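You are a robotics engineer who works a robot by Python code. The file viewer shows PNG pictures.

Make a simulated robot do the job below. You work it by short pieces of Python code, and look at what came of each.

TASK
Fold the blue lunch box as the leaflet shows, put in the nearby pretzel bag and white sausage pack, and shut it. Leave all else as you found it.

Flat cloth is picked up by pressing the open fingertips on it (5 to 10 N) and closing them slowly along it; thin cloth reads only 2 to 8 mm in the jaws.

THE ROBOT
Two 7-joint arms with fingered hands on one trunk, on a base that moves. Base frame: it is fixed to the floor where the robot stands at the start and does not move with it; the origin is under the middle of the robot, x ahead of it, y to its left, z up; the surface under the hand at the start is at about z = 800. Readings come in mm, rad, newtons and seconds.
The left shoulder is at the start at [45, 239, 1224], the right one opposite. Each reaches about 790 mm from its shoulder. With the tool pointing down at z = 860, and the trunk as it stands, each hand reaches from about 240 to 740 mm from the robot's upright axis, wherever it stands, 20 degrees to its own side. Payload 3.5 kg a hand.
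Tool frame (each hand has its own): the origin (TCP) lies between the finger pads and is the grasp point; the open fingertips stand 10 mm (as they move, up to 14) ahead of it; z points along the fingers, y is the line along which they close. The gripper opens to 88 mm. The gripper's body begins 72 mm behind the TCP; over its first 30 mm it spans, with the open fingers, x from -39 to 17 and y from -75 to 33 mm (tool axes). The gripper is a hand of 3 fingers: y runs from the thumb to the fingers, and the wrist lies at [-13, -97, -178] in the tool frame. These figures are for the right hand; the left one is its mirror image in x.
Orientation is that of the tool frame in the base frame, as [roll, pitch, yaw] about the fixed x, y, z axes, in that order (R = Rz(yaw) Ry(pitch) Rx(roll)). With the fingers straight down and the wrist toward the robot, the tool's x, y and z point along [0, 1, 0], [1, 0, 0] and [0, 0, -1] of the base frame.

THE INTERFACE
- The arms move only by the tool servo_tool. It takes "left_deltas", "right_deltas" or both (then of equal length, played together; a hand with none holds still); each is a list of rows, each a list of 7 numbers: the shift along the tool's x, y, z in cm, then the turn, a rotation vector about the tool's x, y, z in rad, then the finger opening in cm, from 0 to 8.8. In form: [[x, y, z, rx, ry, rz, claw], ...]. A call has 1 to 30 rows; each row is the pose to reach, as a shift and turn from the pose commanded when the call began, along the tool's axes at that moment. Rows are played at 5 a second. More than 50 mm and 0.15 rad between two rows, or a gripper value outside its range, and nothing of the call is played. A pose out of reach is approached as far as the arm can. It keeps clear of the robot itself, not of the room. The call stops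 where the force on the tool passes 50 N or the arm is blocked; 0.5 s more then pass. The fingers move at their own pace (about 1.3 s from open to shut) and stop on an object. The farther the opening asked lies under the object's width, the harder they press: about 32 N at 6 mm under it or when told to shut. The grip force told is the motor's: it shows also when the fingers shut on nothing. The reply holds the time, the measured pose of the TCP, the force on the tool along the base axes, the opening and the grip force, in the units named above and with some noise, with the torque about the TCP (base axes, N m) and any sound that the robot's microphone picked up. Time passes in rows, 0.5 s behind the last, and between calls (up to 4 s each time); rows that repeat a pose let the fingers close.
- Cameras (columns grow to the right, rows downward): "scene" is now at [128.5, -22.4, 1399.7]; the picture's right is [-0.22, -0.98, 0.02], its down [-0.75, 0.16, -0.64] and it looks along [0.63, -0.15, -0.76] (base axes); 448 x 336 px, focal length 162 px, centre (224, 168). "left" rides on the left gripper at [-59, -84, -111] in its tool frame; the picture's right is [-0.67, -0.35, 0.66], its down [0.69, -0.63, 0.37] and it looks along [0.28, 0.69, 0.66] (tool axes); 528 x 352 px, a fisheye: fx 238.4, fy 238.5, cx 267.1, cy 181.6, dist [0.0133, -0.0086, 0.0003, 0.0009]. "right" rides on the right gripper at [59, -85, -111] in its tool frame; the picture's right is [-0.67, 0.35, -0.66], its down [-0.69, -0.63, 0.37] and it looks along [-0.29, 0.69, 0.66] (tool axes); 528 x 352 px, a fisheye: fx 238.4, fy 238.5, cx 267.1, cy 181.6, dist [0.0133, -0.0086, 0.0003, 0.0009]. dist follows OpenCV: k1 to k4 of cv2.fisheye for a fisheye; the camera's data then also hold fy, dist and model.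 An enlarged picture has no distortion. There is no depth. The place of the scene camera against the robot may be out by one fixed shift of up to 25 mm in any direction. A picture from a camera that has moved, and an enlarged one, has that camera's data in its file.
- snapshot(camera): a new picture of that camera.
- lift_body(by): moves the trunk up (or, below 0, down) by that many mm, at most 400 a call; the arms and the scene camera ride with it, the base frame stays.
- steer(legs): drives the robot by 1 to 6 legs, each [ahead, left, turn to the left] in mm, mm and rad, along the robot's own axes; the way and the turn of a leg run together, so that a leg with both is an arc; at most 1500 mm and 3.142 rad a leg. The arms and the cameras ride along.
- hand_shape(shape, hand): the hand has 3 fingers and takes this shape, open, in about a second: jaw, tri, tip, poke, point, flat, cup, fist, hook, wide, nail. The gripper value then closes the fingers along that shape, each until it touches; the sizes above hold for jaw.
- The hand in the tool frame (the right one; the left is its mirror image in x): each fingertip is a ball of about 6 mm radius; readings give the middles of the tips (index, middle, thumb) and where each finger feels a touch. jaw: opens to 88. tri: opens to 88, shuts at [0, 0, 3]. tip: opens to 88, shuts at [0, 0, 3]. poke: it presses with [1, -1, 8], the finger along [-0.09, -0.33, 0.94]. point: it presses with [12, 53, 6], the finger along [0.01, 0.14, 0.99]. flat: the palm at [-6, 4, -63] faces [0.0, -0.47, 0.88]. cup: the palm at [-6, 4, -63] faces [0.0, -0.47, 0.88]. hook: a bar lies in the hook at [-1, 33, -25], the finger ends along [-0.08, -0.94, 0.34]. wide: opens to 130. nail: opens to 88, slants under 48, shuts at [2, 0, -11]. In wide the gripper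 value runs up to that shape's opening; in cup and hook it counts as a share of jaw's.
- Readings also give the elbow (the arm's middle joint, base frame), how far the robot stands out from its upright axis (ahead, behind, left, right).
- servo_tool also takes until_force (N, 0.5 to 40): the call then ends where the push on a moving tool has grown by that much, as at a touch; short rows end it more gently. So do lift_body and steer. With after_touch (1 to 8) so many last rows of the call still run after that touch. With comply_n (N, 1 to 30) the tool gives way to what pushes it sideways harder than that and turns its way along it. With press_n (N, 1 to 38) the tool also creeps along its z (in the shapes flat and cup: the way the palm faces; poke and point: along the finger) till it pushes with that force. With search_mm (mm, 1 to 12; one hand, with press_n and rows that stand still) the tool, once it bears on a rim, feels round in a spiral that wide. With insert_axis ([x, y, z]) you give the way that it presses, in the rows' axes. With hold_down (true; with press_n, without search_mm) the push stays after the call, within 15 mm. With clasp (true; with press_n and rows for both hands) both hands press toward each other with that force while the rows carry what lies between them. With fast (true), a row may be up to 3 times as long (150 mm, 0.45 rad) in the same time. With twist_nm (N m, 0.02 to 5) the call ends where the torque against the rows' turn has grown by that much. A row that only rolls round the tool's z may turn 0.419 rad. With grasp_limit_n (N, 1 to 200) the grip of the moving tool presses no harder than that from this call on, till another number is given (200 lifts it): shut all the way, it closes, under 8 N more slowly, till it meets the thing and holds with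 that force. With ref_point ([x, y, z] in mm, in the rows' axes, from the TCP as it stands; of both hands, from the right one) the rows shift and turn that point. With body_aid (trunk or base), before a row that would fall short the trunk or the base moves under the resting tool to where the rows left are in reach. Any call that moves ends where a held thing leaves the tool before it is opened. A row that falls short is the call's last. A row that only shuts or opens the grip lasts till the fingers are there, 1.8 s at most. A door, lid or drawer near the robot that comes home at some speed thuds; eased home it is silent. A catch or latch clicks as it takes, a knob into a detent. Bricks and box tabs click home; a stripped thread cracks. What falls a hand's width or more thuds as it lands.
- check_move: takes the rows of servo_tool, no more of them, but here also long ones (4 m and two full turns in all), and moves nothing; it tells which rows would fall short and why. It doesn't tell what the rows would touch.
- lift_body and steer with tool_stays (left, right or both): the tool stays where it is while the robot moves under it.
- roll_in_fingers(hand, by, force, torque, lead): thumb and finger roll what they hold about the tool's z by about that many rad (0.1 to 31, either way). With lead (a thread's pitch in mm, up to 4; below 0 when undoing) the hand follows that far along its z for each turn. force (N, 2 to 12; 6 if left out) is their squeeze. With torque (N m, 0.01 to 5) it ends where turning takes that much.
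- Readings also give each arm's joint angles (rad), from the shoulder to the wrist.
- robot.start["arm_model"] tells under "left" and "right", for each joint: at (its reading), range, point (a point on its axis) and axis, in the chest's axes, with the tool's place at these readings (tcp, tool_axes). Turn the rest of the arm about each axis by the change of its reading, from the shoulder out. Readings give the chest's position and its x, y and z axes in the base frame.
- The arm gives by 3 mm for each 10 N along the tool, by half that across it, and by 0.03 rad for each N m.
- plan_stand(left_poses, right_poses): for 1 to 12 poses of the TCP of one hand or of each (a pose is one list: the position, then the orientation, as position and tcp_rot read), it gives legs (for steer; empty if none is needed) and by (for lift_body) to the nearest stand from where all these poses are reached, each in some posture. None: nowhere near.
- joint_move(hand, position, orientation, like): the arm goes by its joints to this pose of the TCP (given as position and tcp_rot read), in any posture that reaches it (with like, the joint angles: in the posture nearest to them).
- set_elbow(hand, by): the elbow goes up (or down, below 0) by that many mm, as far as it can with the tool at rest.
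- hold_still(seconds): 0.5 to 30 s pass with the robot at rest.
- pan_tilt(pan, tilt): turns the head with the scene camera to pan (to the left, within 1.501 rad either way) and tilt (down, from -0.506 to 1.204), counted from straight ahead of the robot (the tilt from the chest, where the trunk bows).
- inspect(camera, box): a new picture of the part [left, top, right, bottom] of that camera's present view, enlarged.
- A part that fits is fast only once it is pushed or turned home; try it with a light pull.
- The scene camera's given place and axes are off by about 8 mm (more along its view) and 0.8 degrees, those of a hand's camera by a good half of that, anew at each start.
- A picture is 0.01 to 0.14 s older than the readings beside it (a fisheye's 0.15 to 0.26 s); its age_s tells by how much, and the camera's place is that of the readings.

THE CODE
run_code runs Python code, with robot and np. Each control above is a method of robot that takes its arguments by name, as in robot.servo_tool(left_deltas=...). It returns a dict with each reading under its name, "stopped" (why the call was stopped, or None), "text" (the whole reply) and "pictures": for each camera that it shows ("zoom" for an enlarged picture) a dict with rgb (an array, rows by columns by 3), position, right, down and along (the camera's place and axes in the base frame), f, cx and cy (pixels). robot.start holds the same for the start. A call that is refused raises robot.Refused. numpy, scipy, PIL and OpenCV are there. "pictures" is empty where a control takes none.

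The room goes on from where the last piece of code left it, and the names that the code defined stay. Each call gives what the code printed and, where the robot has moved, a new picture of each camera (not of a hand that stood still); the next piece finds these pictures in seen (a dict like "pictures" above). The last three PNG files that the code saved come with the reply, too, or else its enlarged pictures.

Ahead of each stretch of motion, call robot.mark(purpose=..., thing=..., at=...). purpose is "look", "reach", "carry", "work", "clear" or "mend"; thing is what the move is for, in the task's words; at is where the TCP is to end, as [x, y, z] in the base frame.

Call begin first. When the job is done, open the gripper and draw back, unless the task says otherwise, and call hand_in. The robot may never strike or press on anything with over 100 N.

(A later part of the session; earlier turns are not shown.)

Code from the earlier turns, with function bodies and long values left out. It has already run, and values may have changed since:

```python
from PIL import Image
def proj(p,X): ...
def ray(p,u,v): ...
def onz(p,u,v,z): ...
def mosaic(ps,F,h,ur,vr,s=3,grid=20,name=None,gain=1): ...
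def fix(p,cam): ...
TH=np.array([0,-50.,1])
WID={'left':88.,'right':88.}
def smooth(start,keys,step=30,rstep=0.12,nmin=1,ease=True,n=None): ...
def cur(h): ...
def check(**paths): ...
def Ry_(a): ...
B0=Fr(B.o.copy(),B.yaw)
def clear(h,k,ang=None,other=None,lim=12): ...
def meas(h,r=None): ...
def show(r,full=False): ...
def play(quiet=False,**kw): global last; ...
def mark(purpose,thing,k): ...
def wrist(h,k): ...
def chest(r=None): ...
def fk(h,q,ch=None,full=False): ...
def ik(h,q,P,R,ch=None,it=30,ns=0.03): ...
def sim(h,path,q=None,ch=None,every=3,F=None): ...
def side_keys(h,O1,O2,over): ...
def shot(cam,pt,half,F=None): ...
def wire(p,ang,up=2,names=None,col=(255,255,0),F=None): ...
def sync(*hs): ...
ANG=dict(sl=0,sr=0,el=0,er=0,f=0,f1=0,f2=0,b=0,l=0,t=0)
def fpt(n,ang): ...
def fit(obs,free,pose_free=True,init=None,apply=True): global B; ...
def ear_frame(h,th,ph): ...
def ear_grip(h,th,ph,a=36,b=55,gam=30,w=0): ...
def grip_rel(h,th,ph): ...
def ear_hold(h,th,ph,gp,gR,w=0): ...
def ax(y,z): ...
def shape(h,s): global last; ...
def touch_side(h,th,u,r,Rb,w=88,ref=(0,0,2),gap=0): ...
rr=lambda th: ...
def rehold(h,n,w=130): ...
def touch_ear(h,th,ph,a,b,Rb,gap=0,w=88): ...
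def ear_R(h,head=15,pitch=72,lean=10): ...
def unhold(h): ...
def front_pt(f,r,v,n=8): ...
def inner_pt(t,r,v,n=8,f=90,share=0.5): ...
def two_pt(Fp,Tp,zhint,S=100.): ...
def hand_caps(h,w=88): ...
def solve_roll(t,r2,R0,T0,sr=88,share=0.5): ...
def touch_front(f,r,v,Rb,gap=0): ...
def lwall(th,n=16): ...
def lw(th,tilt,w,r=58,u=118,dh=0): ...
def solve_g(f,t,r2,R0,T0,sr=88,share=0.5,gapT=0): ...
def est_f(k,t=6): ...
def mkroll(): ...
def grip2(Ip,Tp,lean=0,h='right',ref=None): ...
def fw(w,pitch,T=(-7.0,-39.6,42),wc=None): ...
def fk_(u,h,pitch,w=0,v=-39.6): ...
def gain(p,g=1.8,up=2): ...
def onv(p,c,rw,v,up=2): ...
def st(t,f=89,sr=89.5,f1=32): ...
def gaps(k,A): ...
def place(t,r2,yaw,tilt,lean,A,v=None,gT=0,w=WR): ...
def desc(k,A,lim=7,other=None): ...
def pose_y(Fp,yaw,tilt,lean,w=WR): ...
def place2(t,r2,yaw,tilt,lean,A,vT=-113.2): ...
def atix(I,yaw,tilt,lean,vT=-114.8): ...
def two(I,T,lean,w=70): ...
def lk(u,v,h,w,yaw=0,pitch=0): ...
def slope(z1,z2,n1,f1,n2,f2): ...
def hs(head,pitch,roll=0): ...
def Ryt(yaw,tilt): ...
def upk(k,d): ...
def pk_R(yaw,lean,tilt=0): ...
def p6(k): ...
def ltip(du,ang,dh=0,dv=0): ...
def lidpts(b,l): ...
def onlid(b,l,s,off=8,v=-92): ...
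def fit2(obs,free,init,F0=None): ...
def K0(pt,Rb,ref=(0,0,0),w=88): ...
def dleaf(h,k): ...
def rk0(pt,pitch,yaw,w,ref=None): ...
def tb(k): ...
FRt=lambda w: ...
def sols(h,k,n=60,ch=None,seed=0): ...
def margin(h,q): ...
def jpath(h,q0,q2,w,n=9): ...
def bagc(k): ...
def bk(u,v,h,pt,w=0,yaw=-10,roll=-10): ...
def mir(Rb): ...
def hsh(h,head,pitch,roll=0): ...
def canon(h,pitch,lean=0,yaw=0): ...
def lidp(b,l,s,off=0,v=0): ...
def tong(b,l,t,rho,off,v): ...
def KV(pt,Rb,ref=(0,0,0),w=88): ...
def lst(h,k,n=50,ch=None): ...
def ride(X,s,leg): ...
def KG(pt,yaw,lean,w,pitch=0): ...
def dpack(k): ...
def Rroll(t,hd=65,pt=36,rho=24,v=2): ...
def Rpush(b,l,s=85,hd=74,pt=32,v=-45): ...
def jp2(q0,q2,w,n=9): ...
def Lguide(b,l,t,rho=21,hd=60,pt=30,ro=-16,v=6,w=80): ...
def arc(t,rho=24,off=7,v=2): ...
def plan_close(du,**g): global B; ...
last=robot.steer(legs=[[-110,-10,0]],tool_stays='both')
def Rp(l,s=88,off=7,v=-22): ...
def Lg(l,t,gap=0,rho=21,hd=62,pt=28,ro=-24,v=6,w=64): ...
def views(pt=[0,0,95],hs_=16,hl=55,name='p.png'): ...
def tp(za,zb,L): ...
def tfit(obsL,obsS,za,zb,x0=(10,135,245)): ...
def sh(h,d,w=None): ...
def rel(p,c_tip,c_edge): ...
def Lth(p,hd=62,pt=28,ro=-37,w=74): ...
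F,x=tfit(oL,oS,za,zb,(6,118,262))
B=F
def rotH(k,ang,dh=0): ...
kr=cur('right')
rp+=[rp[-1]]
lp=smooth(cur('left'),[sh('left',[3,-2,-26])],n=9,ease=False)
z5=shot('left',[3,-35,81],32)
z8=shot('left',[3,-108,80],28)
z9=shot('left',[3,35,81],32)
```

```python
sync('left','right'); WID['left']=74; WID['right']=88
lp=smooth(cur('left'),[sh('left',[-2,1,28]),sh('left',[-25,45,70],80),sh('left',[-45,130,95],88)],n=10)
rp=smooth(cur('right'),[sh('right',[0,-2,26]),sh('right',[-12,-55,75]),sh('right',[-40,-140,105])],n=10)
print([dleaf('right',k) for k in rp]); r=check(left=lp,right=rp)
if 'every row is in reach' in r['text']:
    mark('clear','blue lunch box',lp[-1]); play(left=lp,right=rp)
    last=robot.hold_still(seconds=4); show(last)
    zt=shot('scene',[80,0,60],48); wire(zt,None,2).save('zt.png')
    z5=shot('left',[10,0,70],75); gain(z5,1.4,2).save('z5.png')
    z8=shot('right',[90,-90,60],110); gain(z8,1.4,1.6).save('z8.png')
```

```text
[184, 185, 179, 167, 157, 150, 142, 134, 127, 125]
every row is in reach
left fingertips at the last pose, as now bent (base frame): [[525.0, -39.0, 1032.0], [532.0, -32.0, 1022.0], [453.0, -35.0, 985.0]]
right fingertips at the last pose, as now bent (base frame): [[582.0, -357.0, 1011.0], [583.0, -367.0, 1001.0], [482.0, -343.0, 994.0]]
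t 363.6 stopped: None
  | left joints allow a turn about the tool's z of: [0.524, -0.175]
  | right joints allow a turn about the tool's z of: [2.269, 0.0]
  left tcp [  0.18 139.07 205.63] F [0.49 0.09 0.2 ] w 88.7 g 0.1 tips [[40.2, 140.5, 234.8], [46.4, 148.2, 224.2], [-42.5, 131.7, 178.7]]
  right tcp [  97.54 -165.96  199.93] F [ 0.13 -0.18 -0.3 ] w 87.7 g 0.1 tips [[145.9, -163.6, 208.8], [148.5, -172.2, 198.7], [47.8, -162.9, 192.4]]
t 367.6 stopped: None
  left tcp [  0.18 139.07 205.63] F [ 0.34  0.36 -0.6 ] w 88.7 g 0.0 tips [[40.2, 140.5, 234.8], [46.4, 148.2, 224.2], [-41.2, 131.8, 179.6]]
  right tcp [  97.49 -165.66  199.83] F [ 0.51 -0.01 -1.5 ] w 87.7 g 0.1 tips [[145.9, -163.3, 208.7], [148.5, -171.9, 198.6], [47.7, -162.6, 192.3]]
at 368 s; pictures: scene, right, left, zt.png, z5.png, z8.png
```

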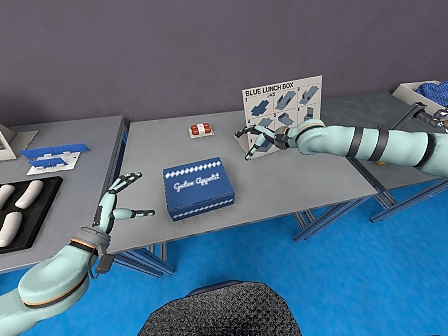

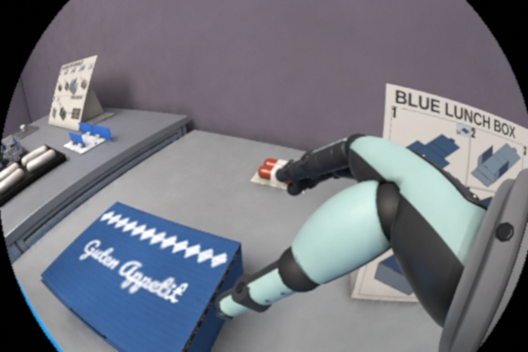

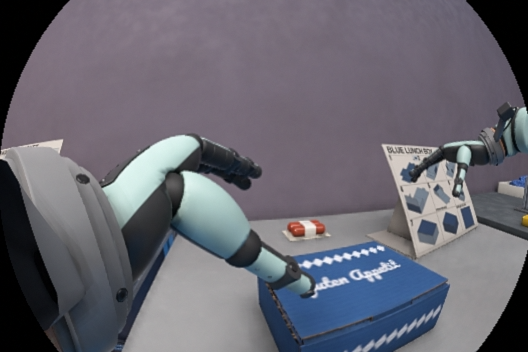

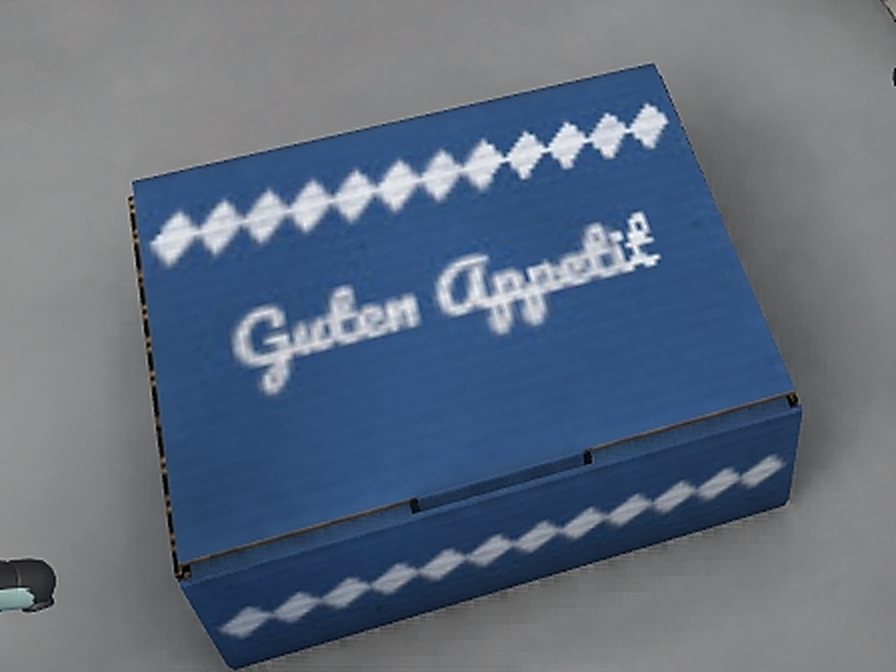

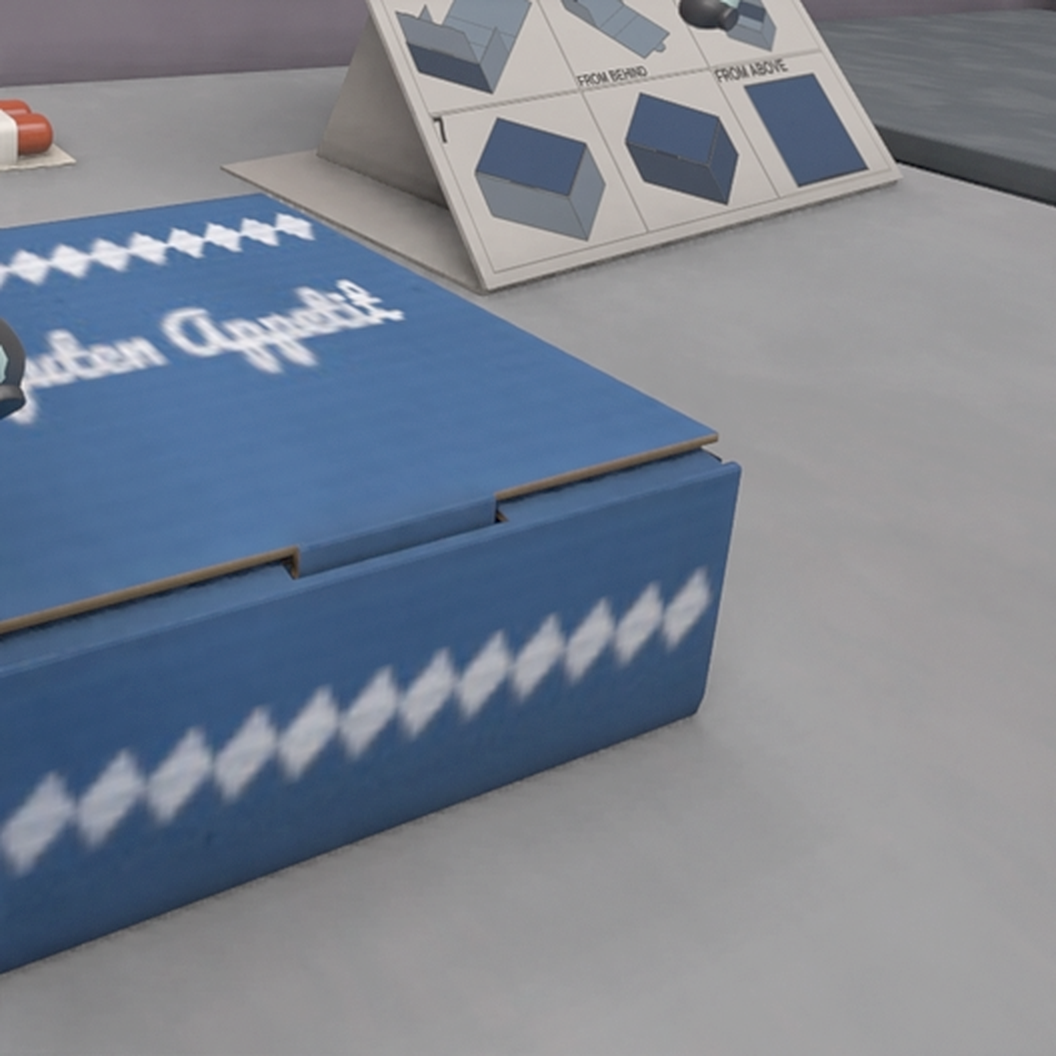

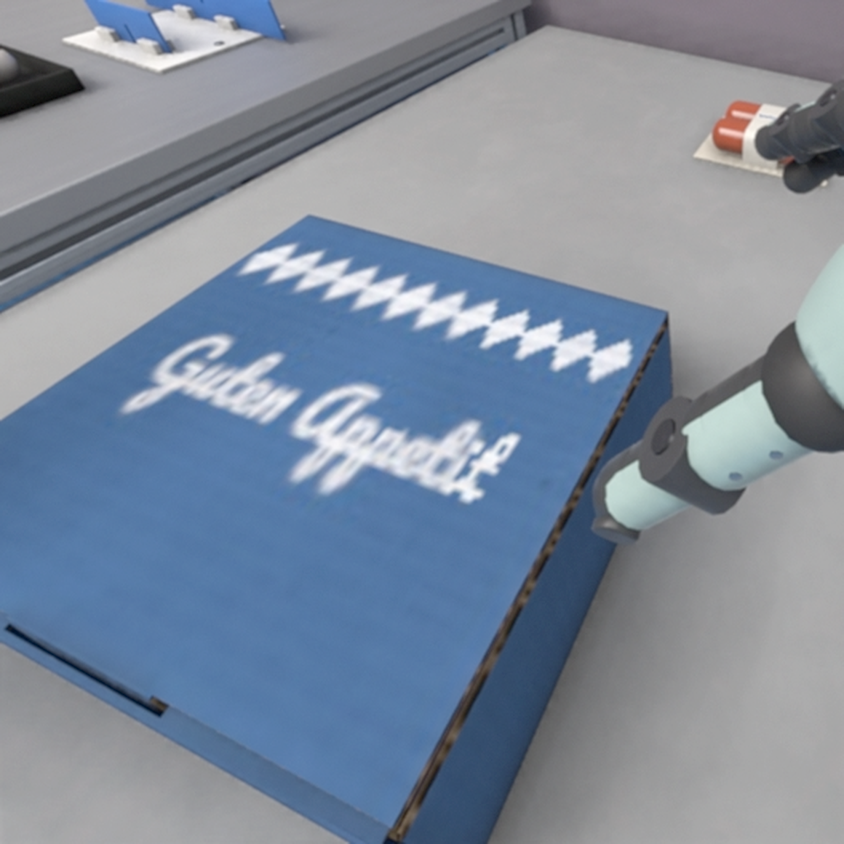

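```python
ims=[]
pb=fix(robot.snapshot(camera='left')['pictures']['left'],'left'); u_,v_=proj(pb,B.w([2,-28,82])); box=[int(u_-22),int(v_-22),int(u_+22),int(v_+22)]
for i in range(3):
    zz=fix(robot.inspect(camera='left',box=box)['pictures']['zoom'],'left'); ims.append(gain(zz,1.7,1.2))
    if i<2: last=robot.hold_still(seconds=10); print(last['time_s'],[l for l in last['text'].split('\n') if 'heard' in l])
im=Image.new('RGB',(sum(a.width for a in ims),ims[0].height)); xx=0
for a_ in ims: im.paste(a_,(xx,0)); xx+=a_.width
im.save('p.png'); print(ims[0].size,zz['f'],np.linalg.norm(zz['position']-B.w([2,-28,82])),B.l(zz['position']))
```

```text
377.6 []
387.6 []
(633, 633) 1402.9 309.0666225277357 [-147.17  181.72  253.13]
at 388 s; pictures: scene, p.png
```

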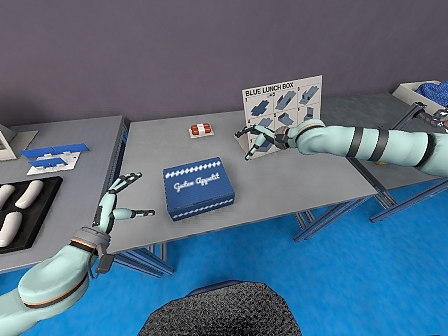

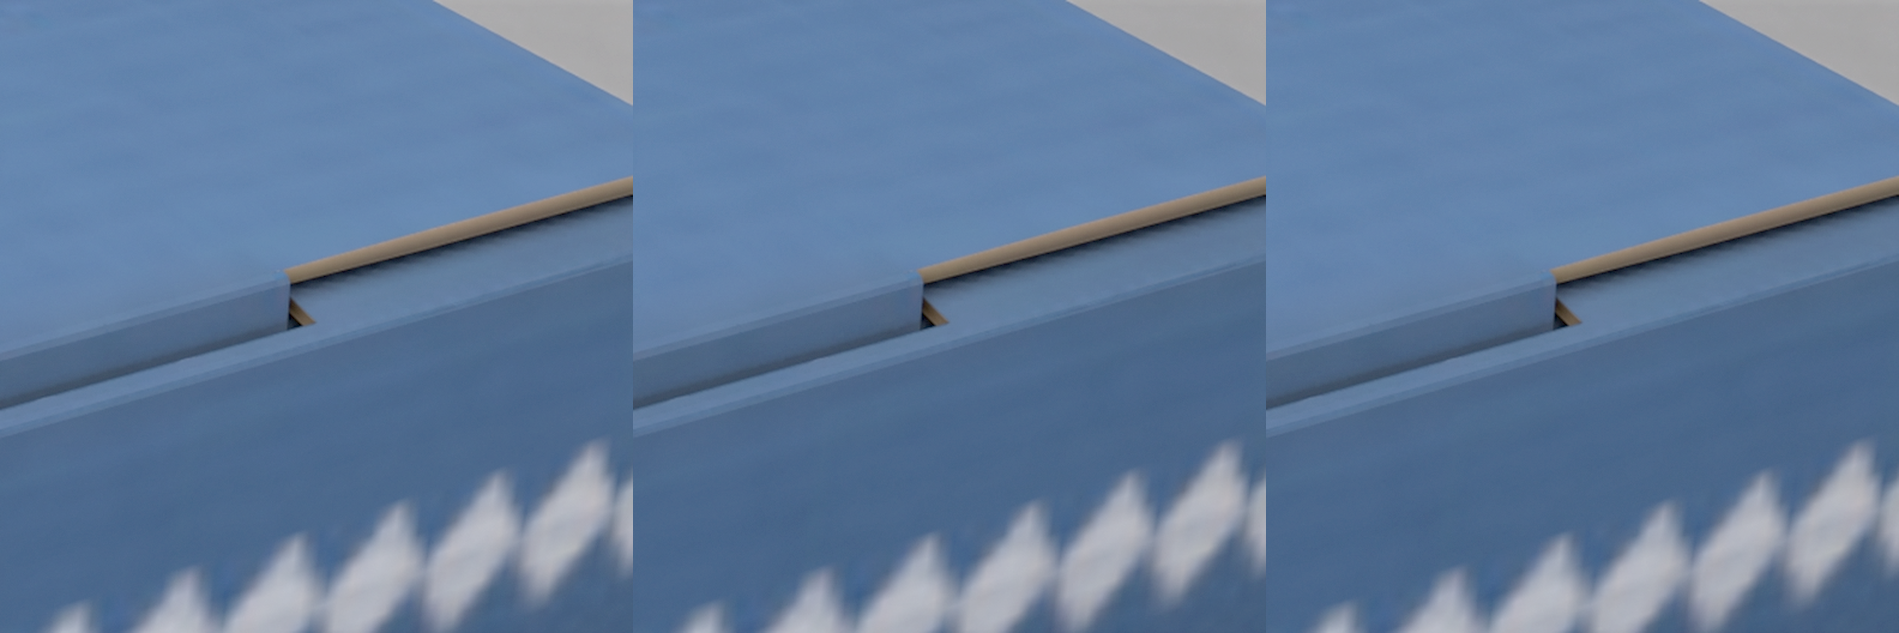

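```python
print(z5['f'],z5['rgb'].shape,zz['f'],zz['rgb'].shape)
def onu(p,c,rw,up,u,o_=None):
    d=B.R.T@ray(p,c/up,rw/up); o=B.l(p['position']); return o+d*(u-o[0])/d[0]
def onh(p,c,rw,up,h): return B.l(onz(p,c/up,rw/up,B.o[2]+h))
sR=onh(z5,508,519,2,79.4); sL=onh(z5,294,578,2,79.4); print('slot front corners',sR.round(1),sL.round(1))
for n,c in (('tongue top R',(496,495)),('tongue top L',(299,548)),('lid underside R',(498,502)),('lid corner top',(718,434)),('lid corner under',(718,442))): print(n,onu(z5,*c,2,(sR[0]+sL[0])/2+2.2).round(1))
s2=onh(zz,1582-1266,323,1.2,79.4); print(s2.round(1),[onu(zz,c-1266,rw,1.2,s2[0]+2.2).round(1) for c,rw in ((1553,269),(1556,283))])
s0=fix(robot.start['pictures']['scene'],'scene'); s1=fix(robot.snapshot(camera='scene')['pictures']['scene'],'scene')
m0=mosaic([s0],B0,0,(-60,700),(-850,700),s=0.6,grid=100); m1=mosaic([s1],B0,0,(-60,700),(-850,700),s=0.6,grid=100)
im=Image.new('RGB',(m0.width,m0.height*2+6)); im.paste(m0,(0,0)); im.paste(m1,(0,m0.height+6)); im.save('m.png')
```

```text
434.3 (528, 528, 3) 1402.9 (528, 528, 3)
slot front corners [ -1.7 -29.6  79.4] [-2.  35.  79.4]
tongue top R [  0.4 -27.6  84.9]
tongue top L [ 0.4 31.8 84.4]
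lid underside R [  0.4 -28.5  82.7]
lid corner top [   0.4 -105.6   86. ]
lid corner under [   0.4 -106.1   83.5]
[ -2.1 -29.4  79.4] [array([  0.1, -26.4,  86. ]), array([  0.1, -27.2,  83.8])]
at 388 s; pictures: m.png
```

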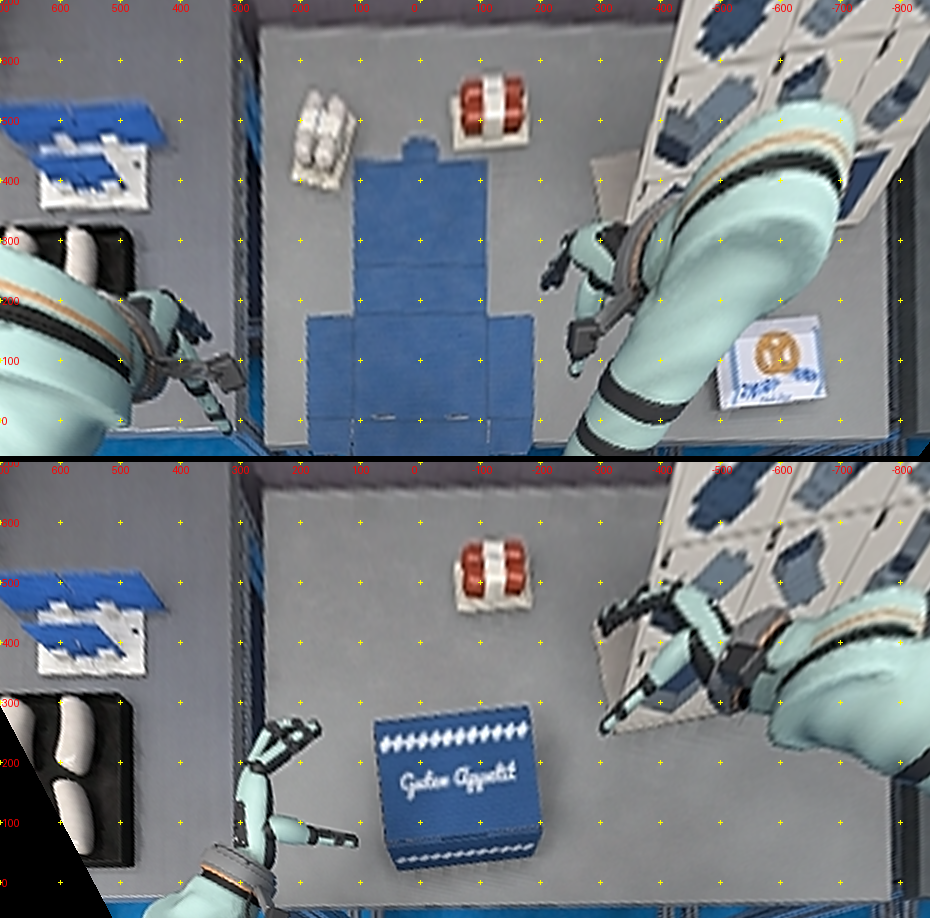

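```python
r = robot.snapshot(camera="scene")
print(r["text"][:1200])
from PIL import Image
p = r["pictures"]["scene"]
Image.fromarray(p["rgb"]).resize((1344,1008), Image.LANCZOS).save("final_scene.png")
r2 = robot.inspect(camera="scene", box=[144,120,304,240])
Image.fromarray(r2["pictures"]["zoom"]["rgb"]).save("final_zoom.png")
r3 = robot.snapshot(camera="left")
Image.fromarray(r3["pictures"]["left"]["rgb"]).resize((1056,704), Image.LANCZOS).save("final_left.png")
```

```text
taken
at 388 s; pictures: final_scene.png, final_zoom.png, final_left.png
```

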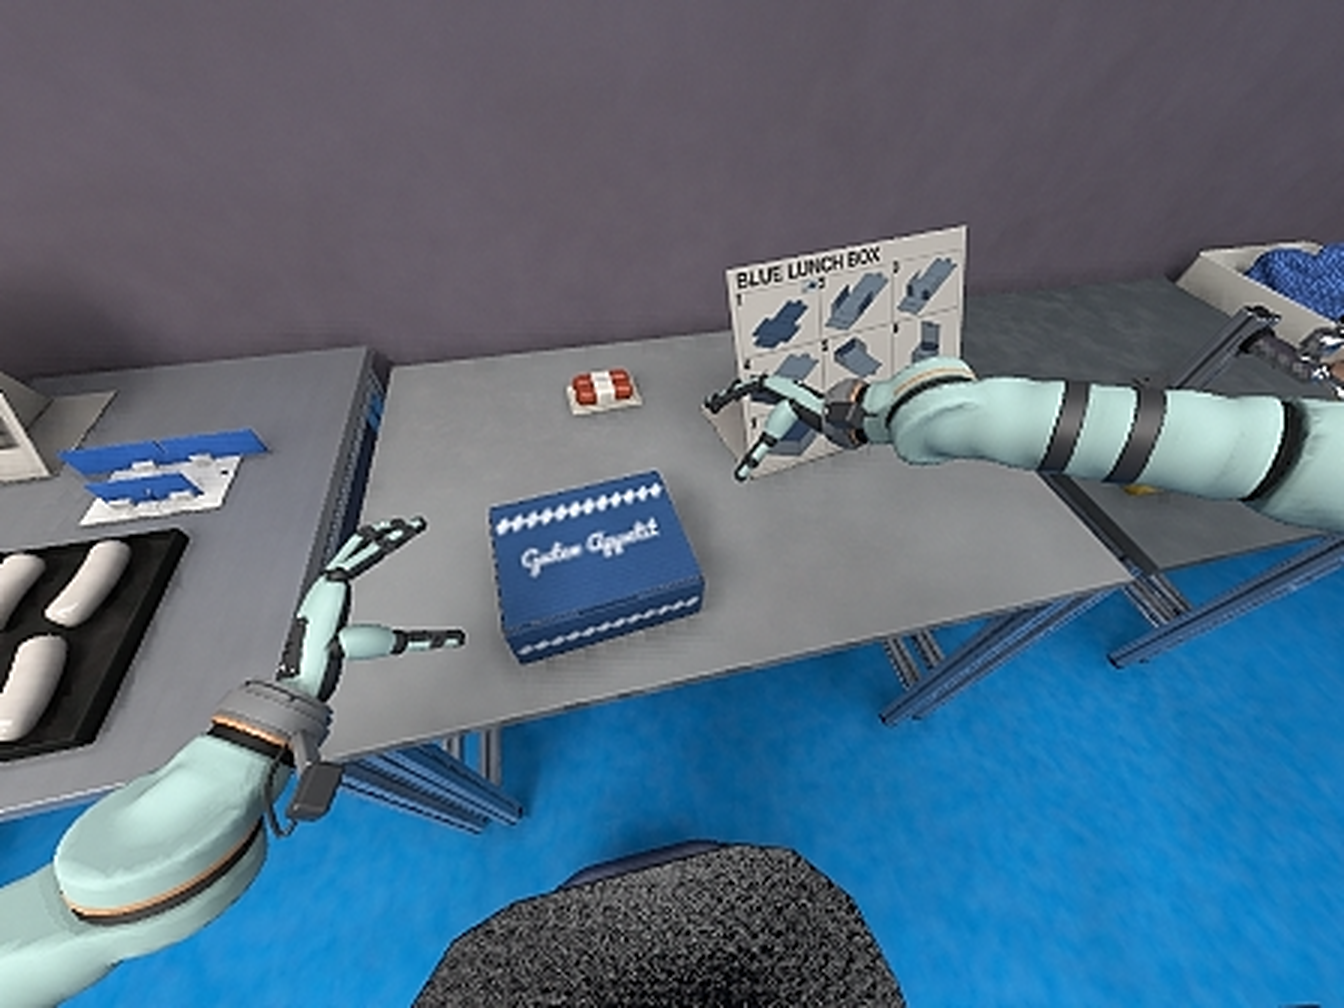

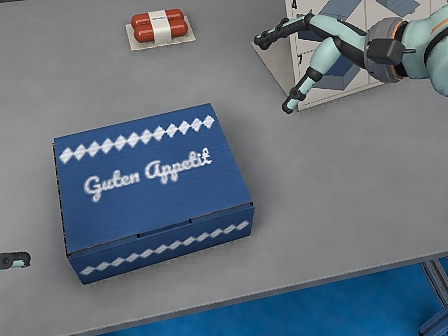

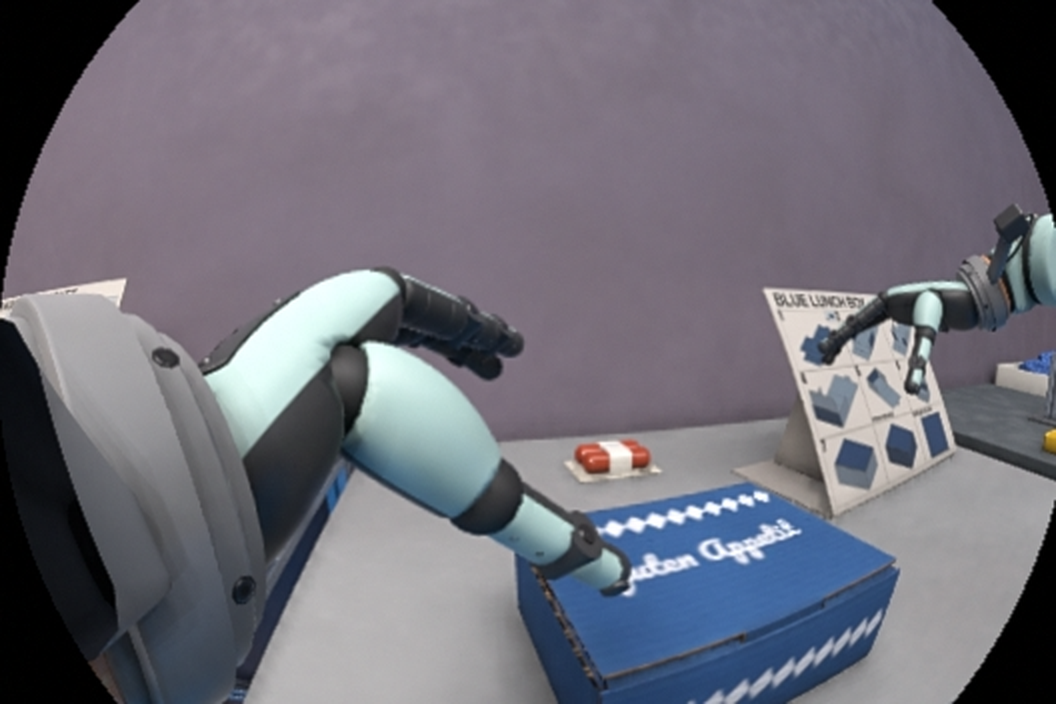

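Request:
hand_in()

```text
Handed in.
```

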